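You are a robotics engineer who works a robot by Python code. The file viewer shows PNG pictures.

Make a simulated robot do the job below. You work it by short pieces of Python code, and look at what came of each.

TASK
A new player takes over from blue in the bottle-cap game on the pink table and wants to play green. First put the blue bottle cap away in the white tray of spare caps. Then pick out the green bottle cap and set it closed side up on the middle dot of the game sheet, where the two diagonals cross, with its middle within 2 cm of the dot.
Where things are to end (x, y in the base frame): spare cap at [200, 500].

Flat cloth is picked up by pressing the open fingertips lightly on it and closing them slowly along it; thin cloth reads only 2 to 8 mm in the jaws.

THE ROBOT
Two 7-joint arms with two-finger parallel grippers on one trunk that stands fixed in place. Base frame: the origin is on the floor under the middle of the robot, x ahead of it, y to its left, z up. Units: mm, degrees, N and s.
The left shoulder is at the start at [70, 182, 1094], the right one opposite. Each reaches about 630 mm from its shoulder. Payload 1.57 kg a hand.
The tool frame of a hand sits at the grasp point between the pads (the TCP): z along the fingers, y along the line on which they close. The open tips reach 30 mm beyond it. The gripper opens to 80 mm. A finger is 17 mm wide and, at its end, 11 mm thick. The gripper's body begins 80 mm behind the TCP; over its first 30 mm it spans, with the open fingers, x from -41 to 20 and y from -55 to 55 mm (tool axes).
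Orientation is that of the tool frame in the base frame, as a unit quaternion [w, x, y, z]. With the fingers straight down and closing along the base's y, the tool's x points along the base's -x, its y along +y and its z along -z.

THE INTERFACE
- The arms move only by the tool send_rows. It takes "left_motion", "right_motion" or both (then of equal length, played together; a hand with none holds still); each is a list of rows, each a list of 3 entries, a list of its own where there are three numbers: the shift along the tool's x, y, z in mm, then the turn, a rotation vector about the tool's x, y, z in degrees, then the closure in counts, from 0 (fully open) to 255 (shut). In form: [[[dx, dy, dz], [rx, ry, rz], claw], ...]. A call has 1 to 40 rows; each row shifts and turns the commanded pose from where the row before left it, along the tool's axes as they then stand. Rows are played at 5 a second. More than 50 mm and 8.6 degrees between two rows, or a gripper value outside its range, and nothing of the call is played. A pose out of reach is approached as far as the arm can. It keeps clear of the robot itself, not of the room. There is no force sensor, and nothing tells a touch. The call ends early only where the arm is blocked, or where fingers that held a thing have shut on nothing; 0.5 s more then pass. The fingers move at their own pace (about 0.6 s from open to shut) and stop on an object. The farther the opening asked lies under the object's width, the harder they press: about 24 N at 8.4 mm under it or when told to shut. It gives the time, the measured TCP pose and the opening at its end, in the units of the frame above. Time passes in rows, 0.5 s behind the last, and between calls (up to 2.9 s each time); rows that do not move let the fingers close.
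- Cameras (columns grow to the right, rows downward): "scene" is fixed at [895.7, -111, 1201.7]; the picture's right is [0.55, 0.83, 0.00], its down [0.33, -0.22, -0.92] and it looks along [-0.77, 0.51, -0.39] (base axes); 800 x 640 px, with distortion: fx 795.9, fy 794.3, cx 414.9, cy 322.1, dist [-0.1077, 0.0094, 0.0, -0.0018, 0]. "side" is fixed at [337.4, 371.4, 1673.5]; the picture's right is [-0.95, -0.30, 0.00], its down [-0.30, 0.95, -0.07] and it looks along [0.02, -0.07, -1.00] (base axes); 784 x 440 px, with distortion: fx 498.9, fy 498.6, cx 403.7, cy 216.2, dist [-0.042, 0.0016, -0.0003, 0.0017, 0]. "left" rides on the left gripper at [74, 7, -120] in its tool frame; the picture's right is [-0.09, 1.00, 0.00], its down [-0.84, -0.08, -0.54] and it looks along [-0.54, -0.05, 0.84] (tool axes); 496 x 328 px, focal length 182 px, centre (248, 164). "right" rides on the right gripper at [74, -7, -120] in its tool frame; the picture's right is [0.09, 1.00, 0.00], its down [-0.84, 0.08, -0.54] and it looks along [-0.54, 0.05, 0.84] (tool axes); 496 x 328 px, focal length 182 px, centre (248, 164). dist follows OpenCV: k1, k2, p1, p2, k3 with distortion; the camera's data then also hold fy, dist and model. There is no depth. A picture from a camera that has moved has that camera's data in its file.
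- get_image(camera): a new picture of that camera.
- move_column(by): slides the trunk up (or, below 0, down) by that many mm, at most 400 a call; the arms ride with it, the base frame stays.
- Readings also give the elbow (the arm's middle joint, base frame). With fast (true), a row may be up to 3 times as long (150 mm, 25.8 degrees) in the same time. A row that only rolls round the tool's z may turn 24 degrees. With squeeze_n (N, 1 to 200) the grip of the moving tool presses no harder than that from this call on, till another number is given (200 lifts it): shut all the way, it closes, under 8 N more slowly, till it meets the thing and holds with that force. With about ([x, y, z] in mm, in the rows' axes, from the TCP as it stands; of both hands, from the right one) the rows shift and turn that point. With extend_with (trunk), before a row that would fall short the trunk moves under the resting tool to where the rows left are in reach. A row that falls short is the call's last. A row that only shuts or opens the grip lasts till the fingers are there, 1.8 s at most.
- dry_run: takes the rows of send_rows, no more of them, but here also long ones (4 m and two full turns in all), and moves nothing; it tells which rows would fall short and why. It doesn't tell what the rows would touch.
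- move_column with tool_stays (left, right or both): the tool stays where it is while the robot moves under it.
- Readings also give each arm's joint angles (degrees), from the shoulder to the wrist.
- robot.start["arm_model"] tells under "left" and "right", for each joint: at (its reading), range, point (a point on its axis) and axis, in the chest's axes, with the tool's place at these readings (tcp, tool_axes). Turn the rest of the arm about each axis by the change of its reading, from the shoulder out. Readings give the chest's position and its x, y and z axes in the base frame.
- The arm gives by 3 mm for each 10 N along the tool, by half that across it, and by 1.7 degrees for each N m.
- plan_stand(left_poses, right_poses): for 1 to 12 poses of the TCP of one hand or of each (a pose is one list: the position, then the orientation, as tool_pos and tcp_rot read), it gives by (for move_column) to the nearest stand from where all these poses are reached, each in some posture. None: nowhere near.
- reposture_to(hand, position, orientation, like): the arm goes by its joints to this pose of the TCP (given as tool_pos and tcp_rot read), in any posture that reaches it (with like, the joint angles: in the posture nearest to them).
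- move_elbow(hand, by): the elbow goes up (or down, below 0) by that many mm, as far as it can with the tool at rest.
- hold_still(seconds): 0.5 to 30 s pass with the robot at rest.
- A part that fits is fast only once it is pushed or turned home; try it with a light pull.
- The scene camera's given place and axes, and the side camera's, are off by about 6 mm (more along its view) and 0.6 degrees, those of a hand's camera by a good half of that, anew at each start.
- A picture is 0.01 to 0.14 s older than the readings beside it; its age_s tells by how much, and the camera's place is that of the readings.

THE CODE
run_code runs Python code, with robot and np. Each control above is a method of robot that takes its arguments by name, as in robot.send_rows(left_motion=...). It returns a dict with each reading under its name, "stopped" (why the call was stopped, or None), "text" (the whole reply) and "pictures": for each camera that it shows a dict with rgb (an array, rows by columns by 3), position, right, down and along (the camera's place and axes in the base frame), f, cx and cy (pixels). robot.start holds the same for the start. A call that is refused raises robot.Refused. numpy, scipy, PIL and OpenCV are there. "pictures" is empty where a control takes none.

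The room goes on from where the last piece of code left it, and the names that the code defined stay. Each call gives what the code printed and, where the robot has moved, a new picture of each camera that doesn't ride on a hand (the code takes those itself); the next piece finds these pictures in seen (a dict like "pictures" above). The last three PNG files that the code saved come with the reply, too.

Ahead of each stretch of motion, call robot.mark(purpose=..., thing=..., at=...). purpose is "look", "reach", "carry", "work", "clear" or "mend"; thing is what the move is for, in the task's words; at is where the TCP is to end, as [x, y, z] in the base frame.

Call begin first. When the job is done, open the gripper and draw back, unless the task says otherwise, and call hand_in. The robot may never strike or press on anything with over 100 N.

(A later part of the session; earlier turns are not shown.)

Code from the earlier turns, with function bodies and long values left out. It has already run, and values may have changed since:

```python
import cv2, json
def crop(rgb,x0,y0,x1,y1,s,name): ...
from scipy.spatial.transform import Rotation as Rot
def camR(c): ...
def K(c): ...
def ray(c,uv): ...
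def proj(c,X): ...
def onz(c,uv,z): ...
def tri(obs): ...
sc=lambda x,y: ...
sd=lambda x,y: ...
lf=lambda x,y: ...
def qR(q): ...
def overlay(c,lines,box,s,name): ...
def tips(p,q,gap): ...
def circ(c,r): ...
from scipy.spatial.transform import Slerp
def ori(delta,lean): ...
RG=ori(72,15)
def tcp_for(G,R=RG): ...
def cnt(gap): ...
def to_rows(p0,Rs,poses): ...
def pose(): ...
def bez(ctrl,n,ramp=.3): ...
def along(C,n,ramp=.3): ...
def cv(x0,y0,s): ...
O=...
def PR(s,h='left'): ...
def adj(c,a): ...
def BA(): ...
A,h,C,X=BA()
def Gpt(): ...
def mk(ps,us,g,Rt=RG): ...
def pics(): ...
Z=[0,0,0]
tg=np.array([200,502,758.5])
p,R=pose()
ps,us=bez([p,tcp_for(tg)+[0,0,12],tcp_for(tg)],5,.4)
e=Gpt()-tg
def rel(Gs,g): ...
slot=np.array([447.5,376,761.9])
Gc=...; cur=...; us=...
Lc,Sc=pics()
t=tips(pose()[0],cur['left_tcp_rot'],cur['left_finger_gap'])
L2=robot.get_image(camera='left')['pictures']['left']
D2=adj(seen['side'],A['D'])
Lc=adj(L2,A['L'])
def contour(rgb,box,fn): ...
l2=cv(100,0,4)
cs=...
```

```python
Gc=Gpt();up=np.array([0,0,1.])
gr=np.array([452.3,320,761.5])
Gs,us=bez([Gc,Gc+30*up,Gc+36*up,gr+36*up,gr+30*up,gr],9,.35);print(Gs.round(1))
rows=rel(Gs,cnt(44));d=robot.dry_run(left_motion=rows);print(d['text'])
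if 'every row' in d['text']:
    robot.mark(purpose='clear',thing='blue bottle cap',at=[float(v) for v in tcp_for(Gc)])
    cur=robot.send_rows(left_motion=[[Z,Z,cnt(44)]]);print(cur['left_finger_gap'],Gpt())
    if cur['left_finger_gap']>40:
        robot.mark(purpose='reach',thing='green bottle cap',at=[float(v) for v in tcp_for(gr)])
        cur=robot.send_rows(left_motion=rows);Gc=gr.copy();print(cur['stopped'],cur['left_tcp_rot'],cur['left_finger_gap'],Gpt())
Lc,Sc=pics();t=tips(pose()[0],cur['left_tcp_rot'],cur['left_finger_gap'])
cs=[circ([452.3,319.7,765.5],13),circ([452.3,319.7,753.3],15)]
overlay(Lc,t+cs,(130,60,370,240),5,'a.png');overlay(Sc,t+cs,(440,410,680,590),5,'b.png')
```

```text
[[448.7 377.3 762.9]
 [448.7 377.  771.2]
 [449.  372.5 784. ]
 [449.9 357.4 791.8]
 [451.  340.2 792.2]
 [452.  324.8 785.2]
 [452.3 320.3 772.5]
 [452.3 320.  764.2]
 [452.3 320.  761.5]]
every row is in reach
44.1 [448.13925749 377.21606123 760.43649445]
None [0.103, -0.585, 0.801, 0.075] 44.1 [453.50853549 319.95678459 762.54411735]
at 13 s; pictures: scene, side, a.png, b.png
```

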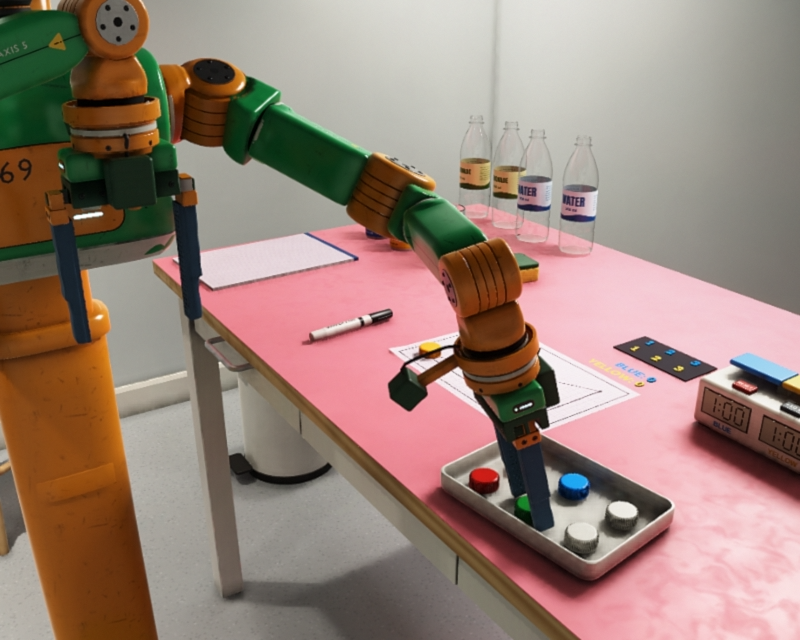

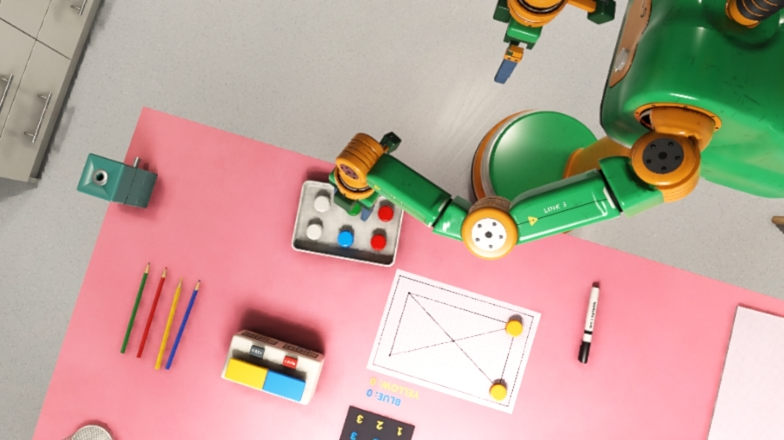

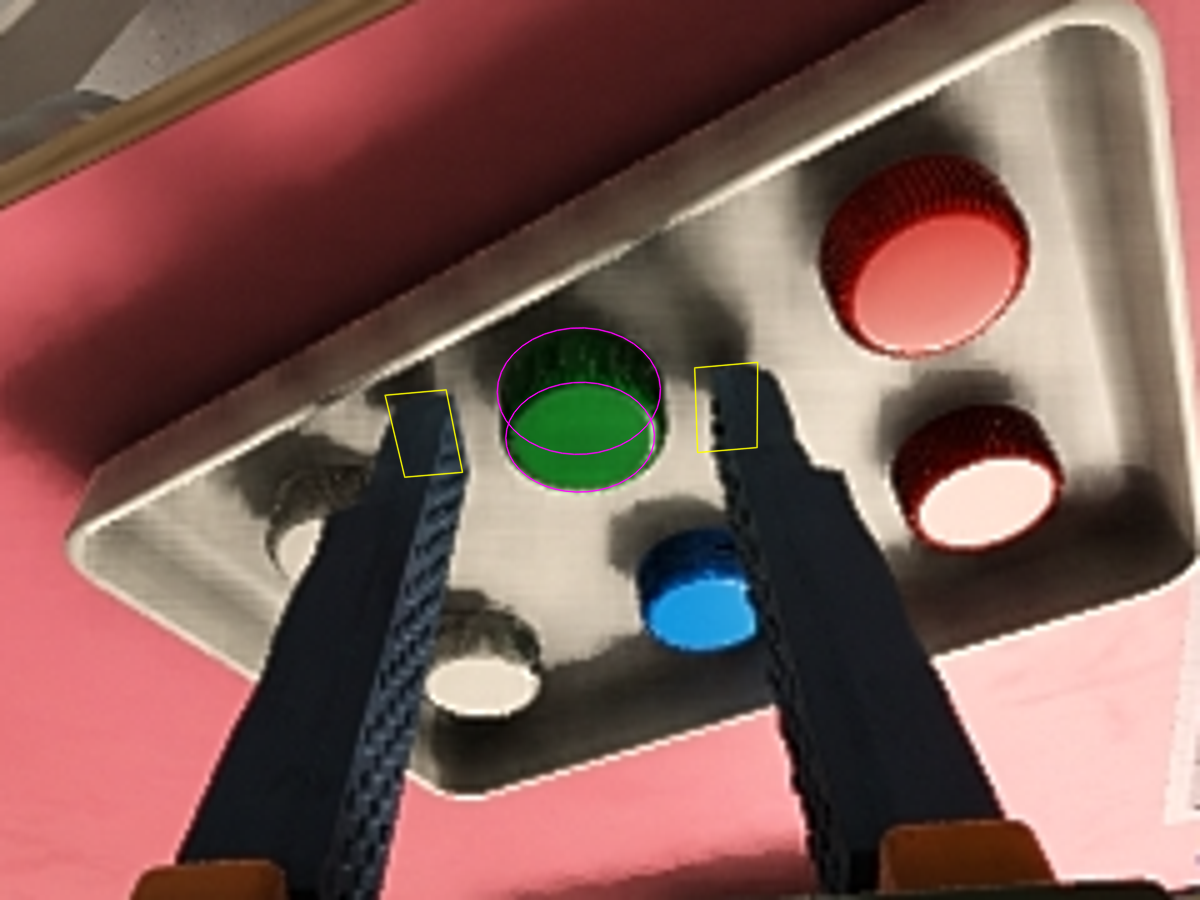

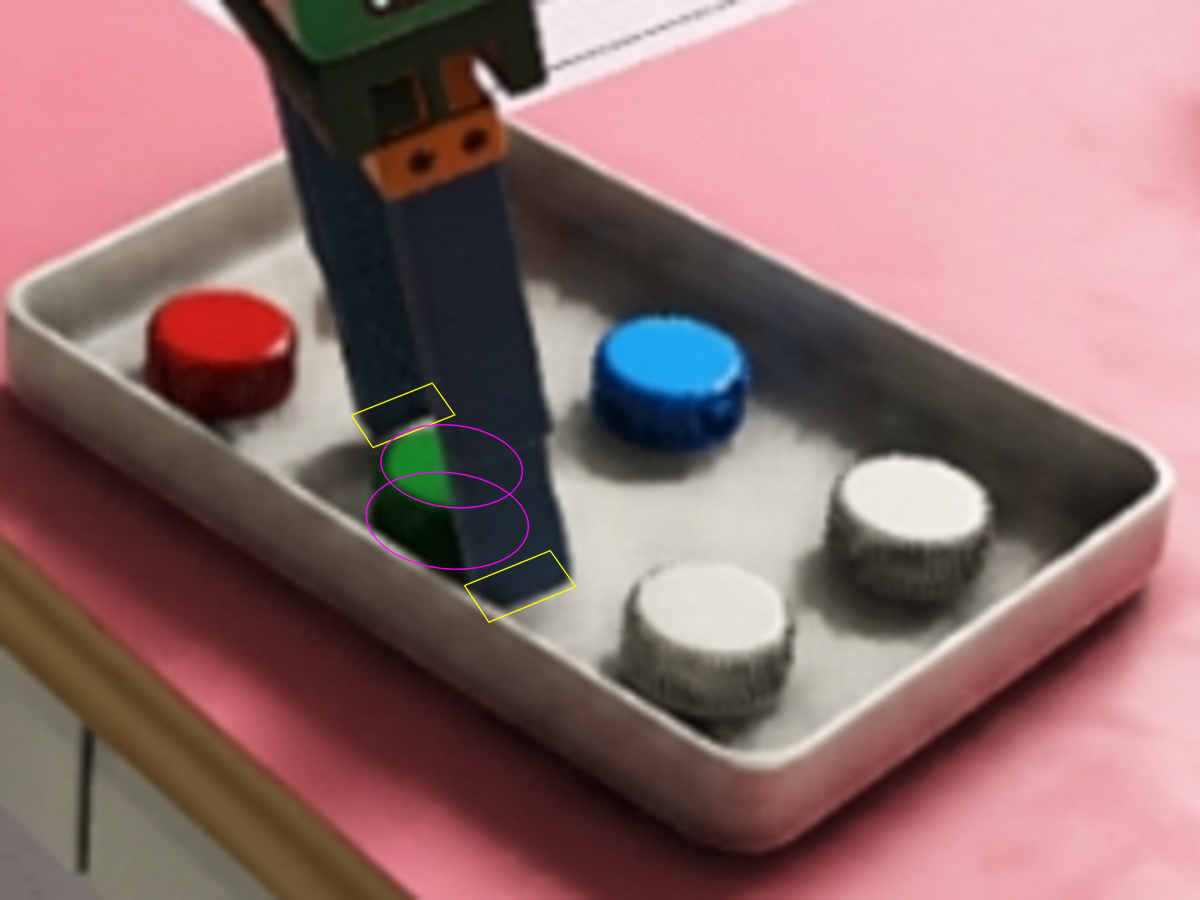

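```python
cur=robot.send_rows(left_motion=[[Z,Z,255]],squeeze_n=12);print(cur['stopped'],cur['left_finger_gap'],Gpt())
Gc=Gpt();dst=np.array([204.5,498.8,Gc[2]-2.6])
if 25<cur['left_finger_gap']<33:
    Gs,us=bez([Gc,Gc+48*up,Gc+72*up,dst+72*up,dst+42*up,dst],17,.35)
    rows=rel(Gs,255);d=robot.dry_run(left_motion=rows);print(d['text'])
    if 'every row' in d['text']:
        robot.mark(purpose='carry',thing='green bottle cap',at=[float(v) for v in tcp_for(dst)])
        cur=robot.send_rows(left_motion=rows);print(cur['text'],Gpt(),dst)
Lc,Sc=pics();t=tips(pose()[0],cur['left_tcp_rot'],cur['left_finger_gap'])
cs=[circ([205.1,498.4,762.8],13),circ([205.1,498.4,750.6],15)]
overlay(Lc,cs,(180,90,320,200),8,'a.png');overlay(Sc,cs,(450,290,570,390),9,'b.png')
```

```text
None 29.0 [452.76024822 318.455667   762.67310456]
every row is in reach
t: 17.8
left_tool_pos: [200.4, 492.4, 783.3]
left_tcp_rot: [0.105, -0.584, 0.801, 0.076]
left_finger_gap: 29.0
left_joint angles: [32.3, 107.8, -79.9, 101.7, 77.3, -37.9, 80.6]
left_elbow: [52.1, 398.2, 1133.2]
right_tool_pos: [277.3, 35.5, 973.9]
right_tcp_rot: [0.0, 0.0, 1.0, -0.001]
right_finger_gap: 80.1
right_joint angles: [97.1, 0.1, -73.3, 97.6, 99.5, -105.4, 99.8]
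right_elbow: [286.4, -160.0, 1127.4]
left joints allow a turn about the tool's z of: [250.0, -90.0]
trunk travel left (down, up): [-732.0, 208.0]
chest position: [2.4, 2.1, 1093.9]
chest axes: [[1.0, 0.0, -0.0014], [0.0, 1.0, -0.0021], [0.0014, 0.0021, 1.0]] [202.4666121  498.75763784 758.17412578] [204.5        498.8        760.07310456]
at 18 s; pictures: scene, side, a.png, b.png
```

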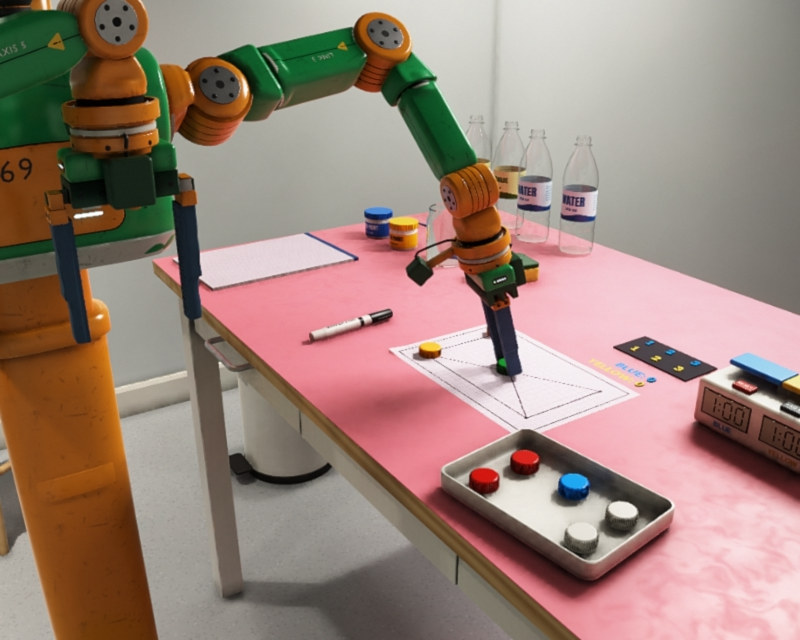

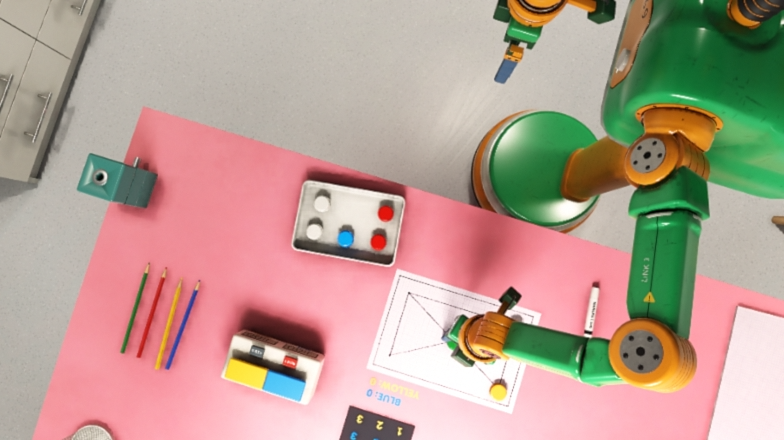

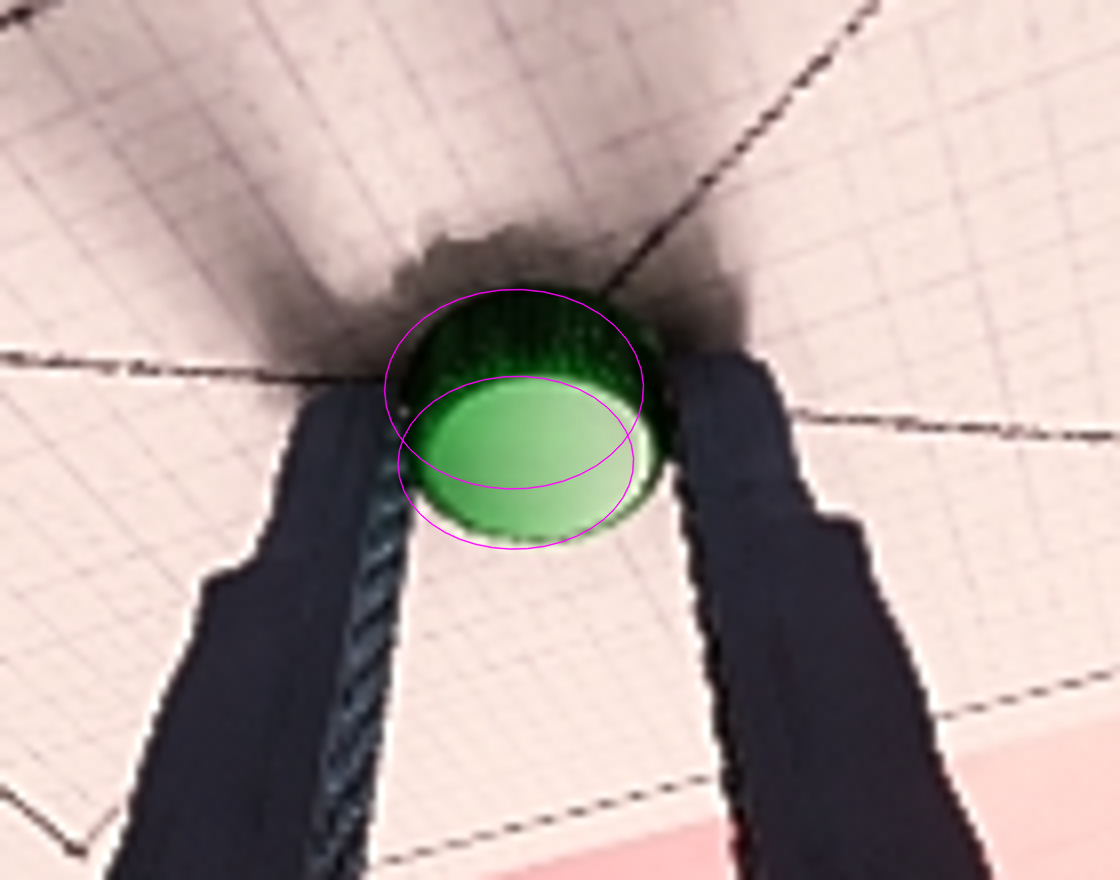

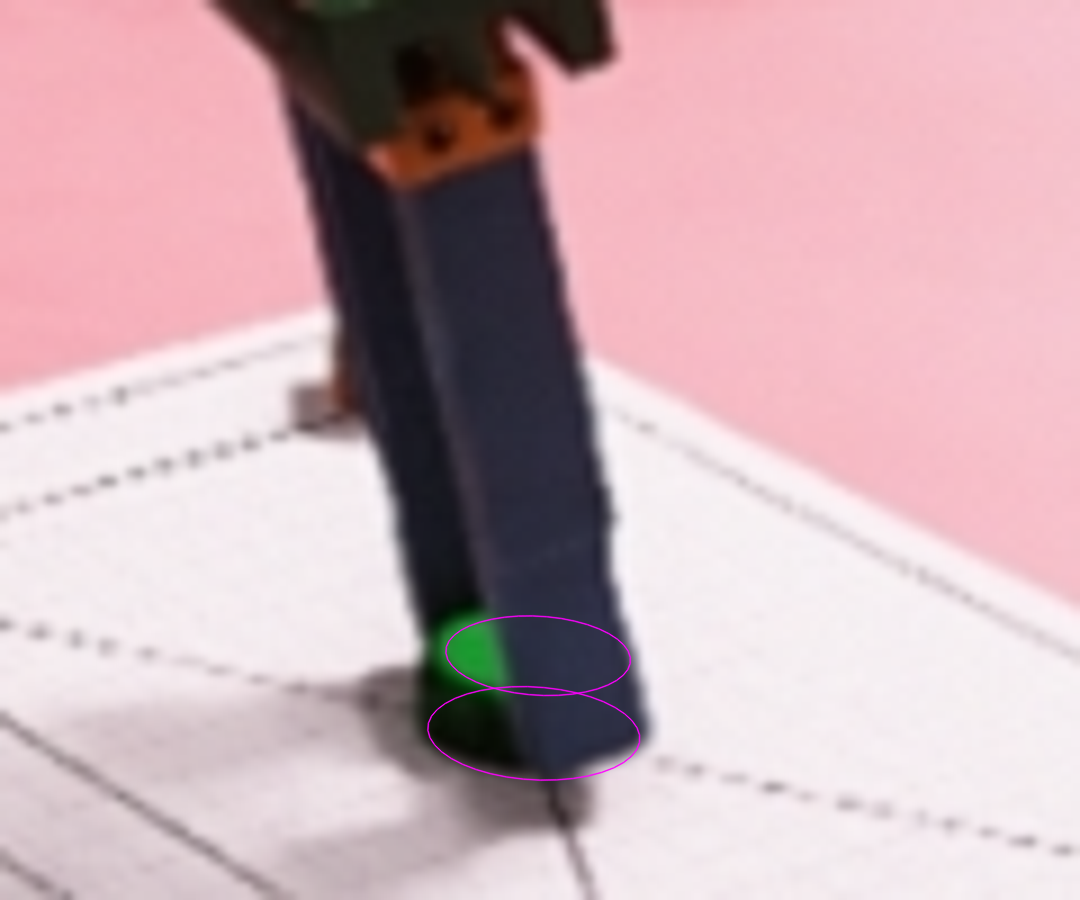

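```python
Gc=Gpt();end=Gc+[10,-75,150]
Gs,us=bez([Gc,Gc+70*up,end],8,.35)
rows=rel(Gs,[cnt(g) for g in(46,46,60,75,80,80,80,80)])
rows=[[Z,Z,cnt(46)]]+rows
d=robot.dry_run(left_motion=rows);print(d['text'])
if 'every row' in d['text']:
    robot.mark(purpose='clear',thing='green bottle cap',at=[float(v) for v in tcp_for(end)])
    cur=robot.send_rows(left_motion=rows);print(cur['stopped'],cur['left_finger_gap'],Gpt())
Lc,Sc=pics();Dc=adj(robot.get_image(camera='side')['pictures']['side'],A['D'])
c=contour(Dc['rgb'],(440,328,468,356),lambda r,g,b:(g>r+50)&(g>b+30));print('green',onz(Dc,c.mean(0),762))
overlay(Lc,[],(0,0,496,328),2,'a.png');overlay(Sc,[],(380,300,700,600),4,'b.png');overlay(Dc,[],(280,160,560,420),4,'c.png')
```

```text
every row is in reach
None 79.8 [213.89731344 426.01691762 909.16640042]
green [202.86769283 498.80198372 762.        ]
at 20 s; pictures: scene, side, a.png, b.png, c.png
```

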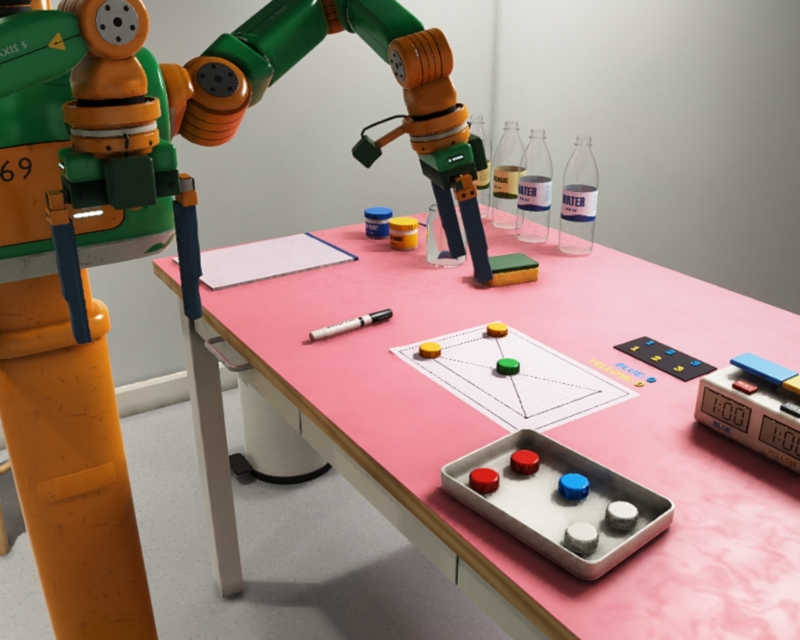

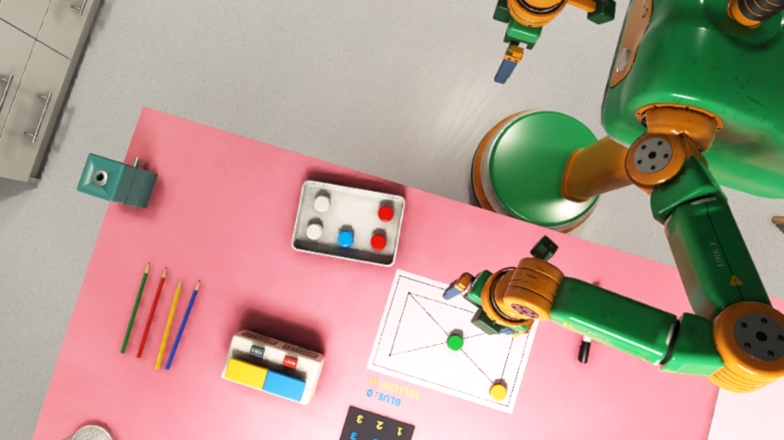

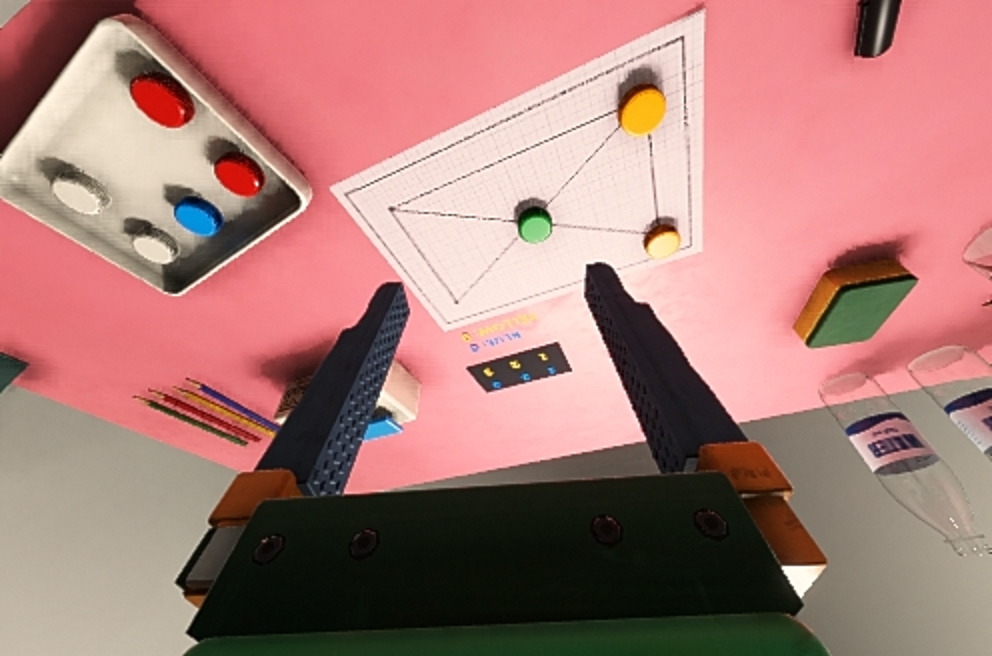

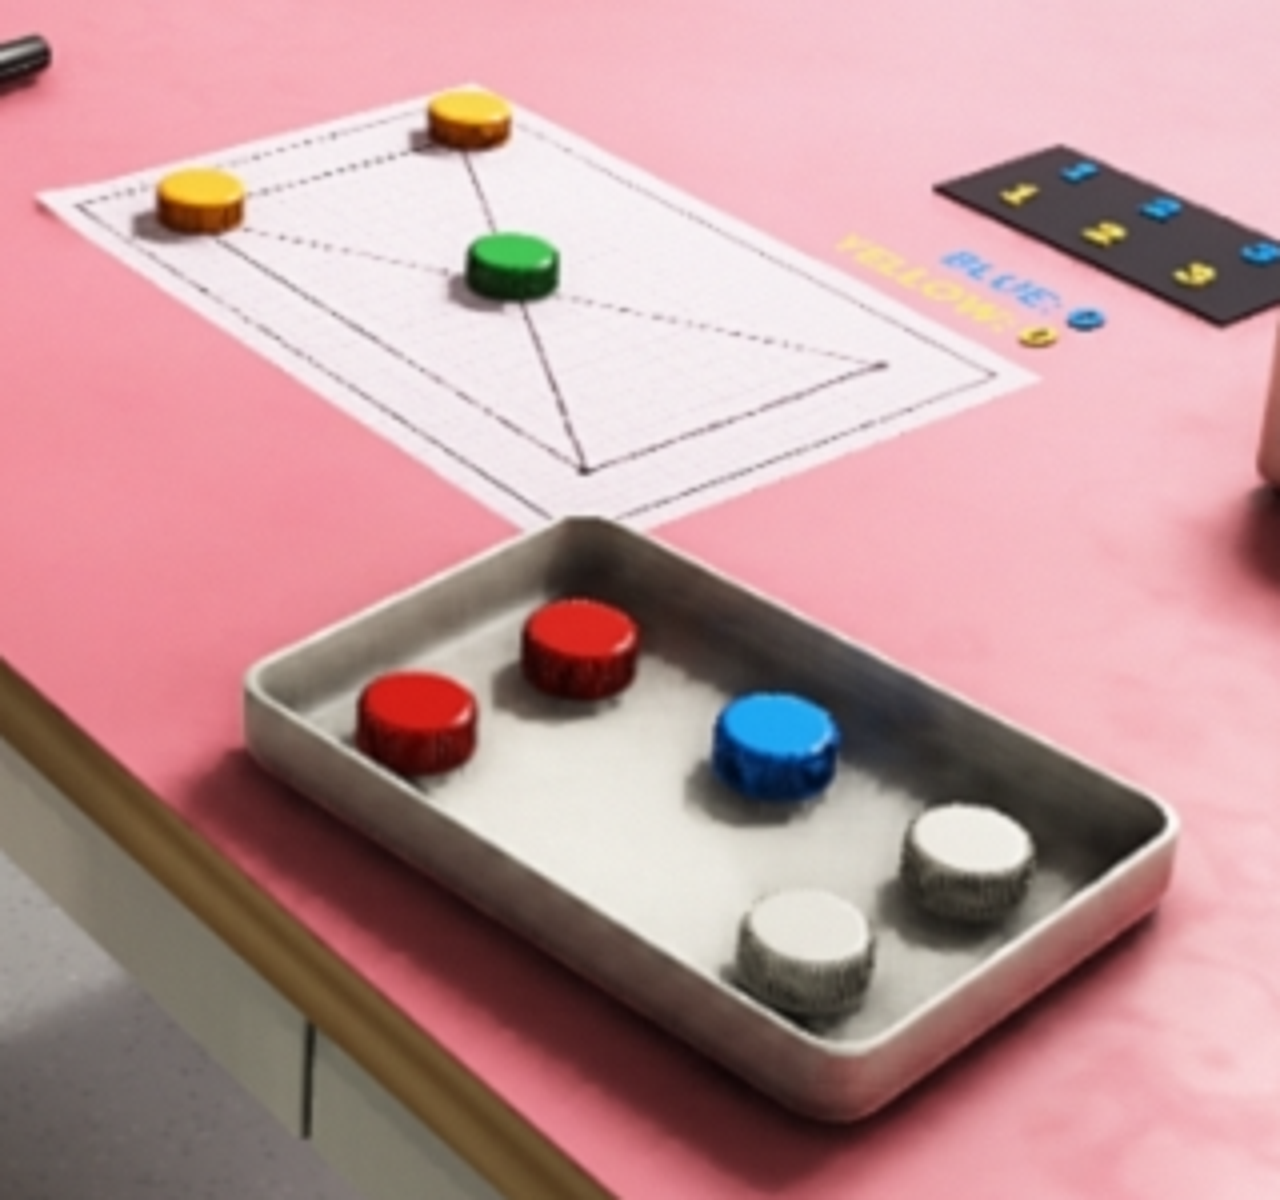

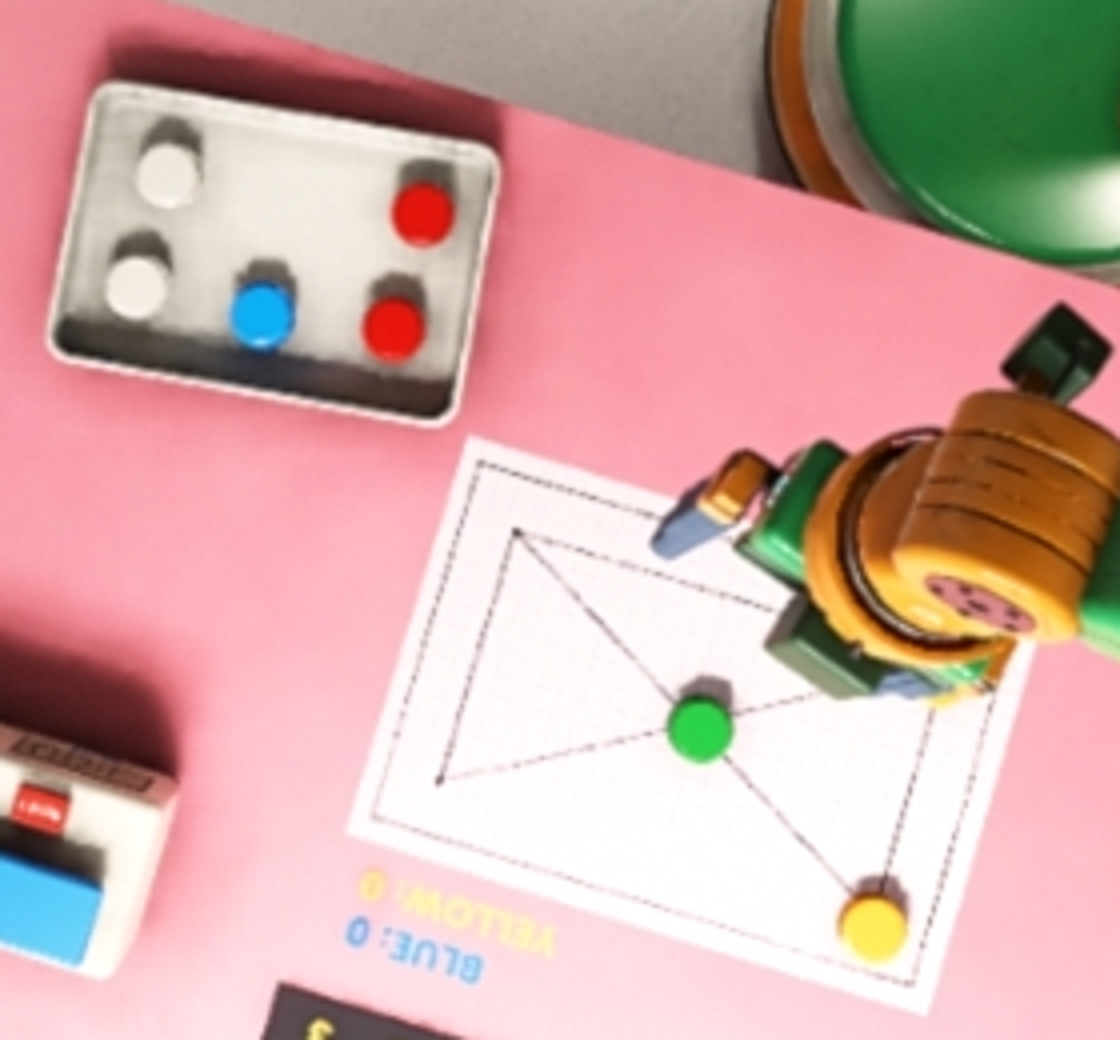

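Request:
hand_in()

```text
Handed in.
```

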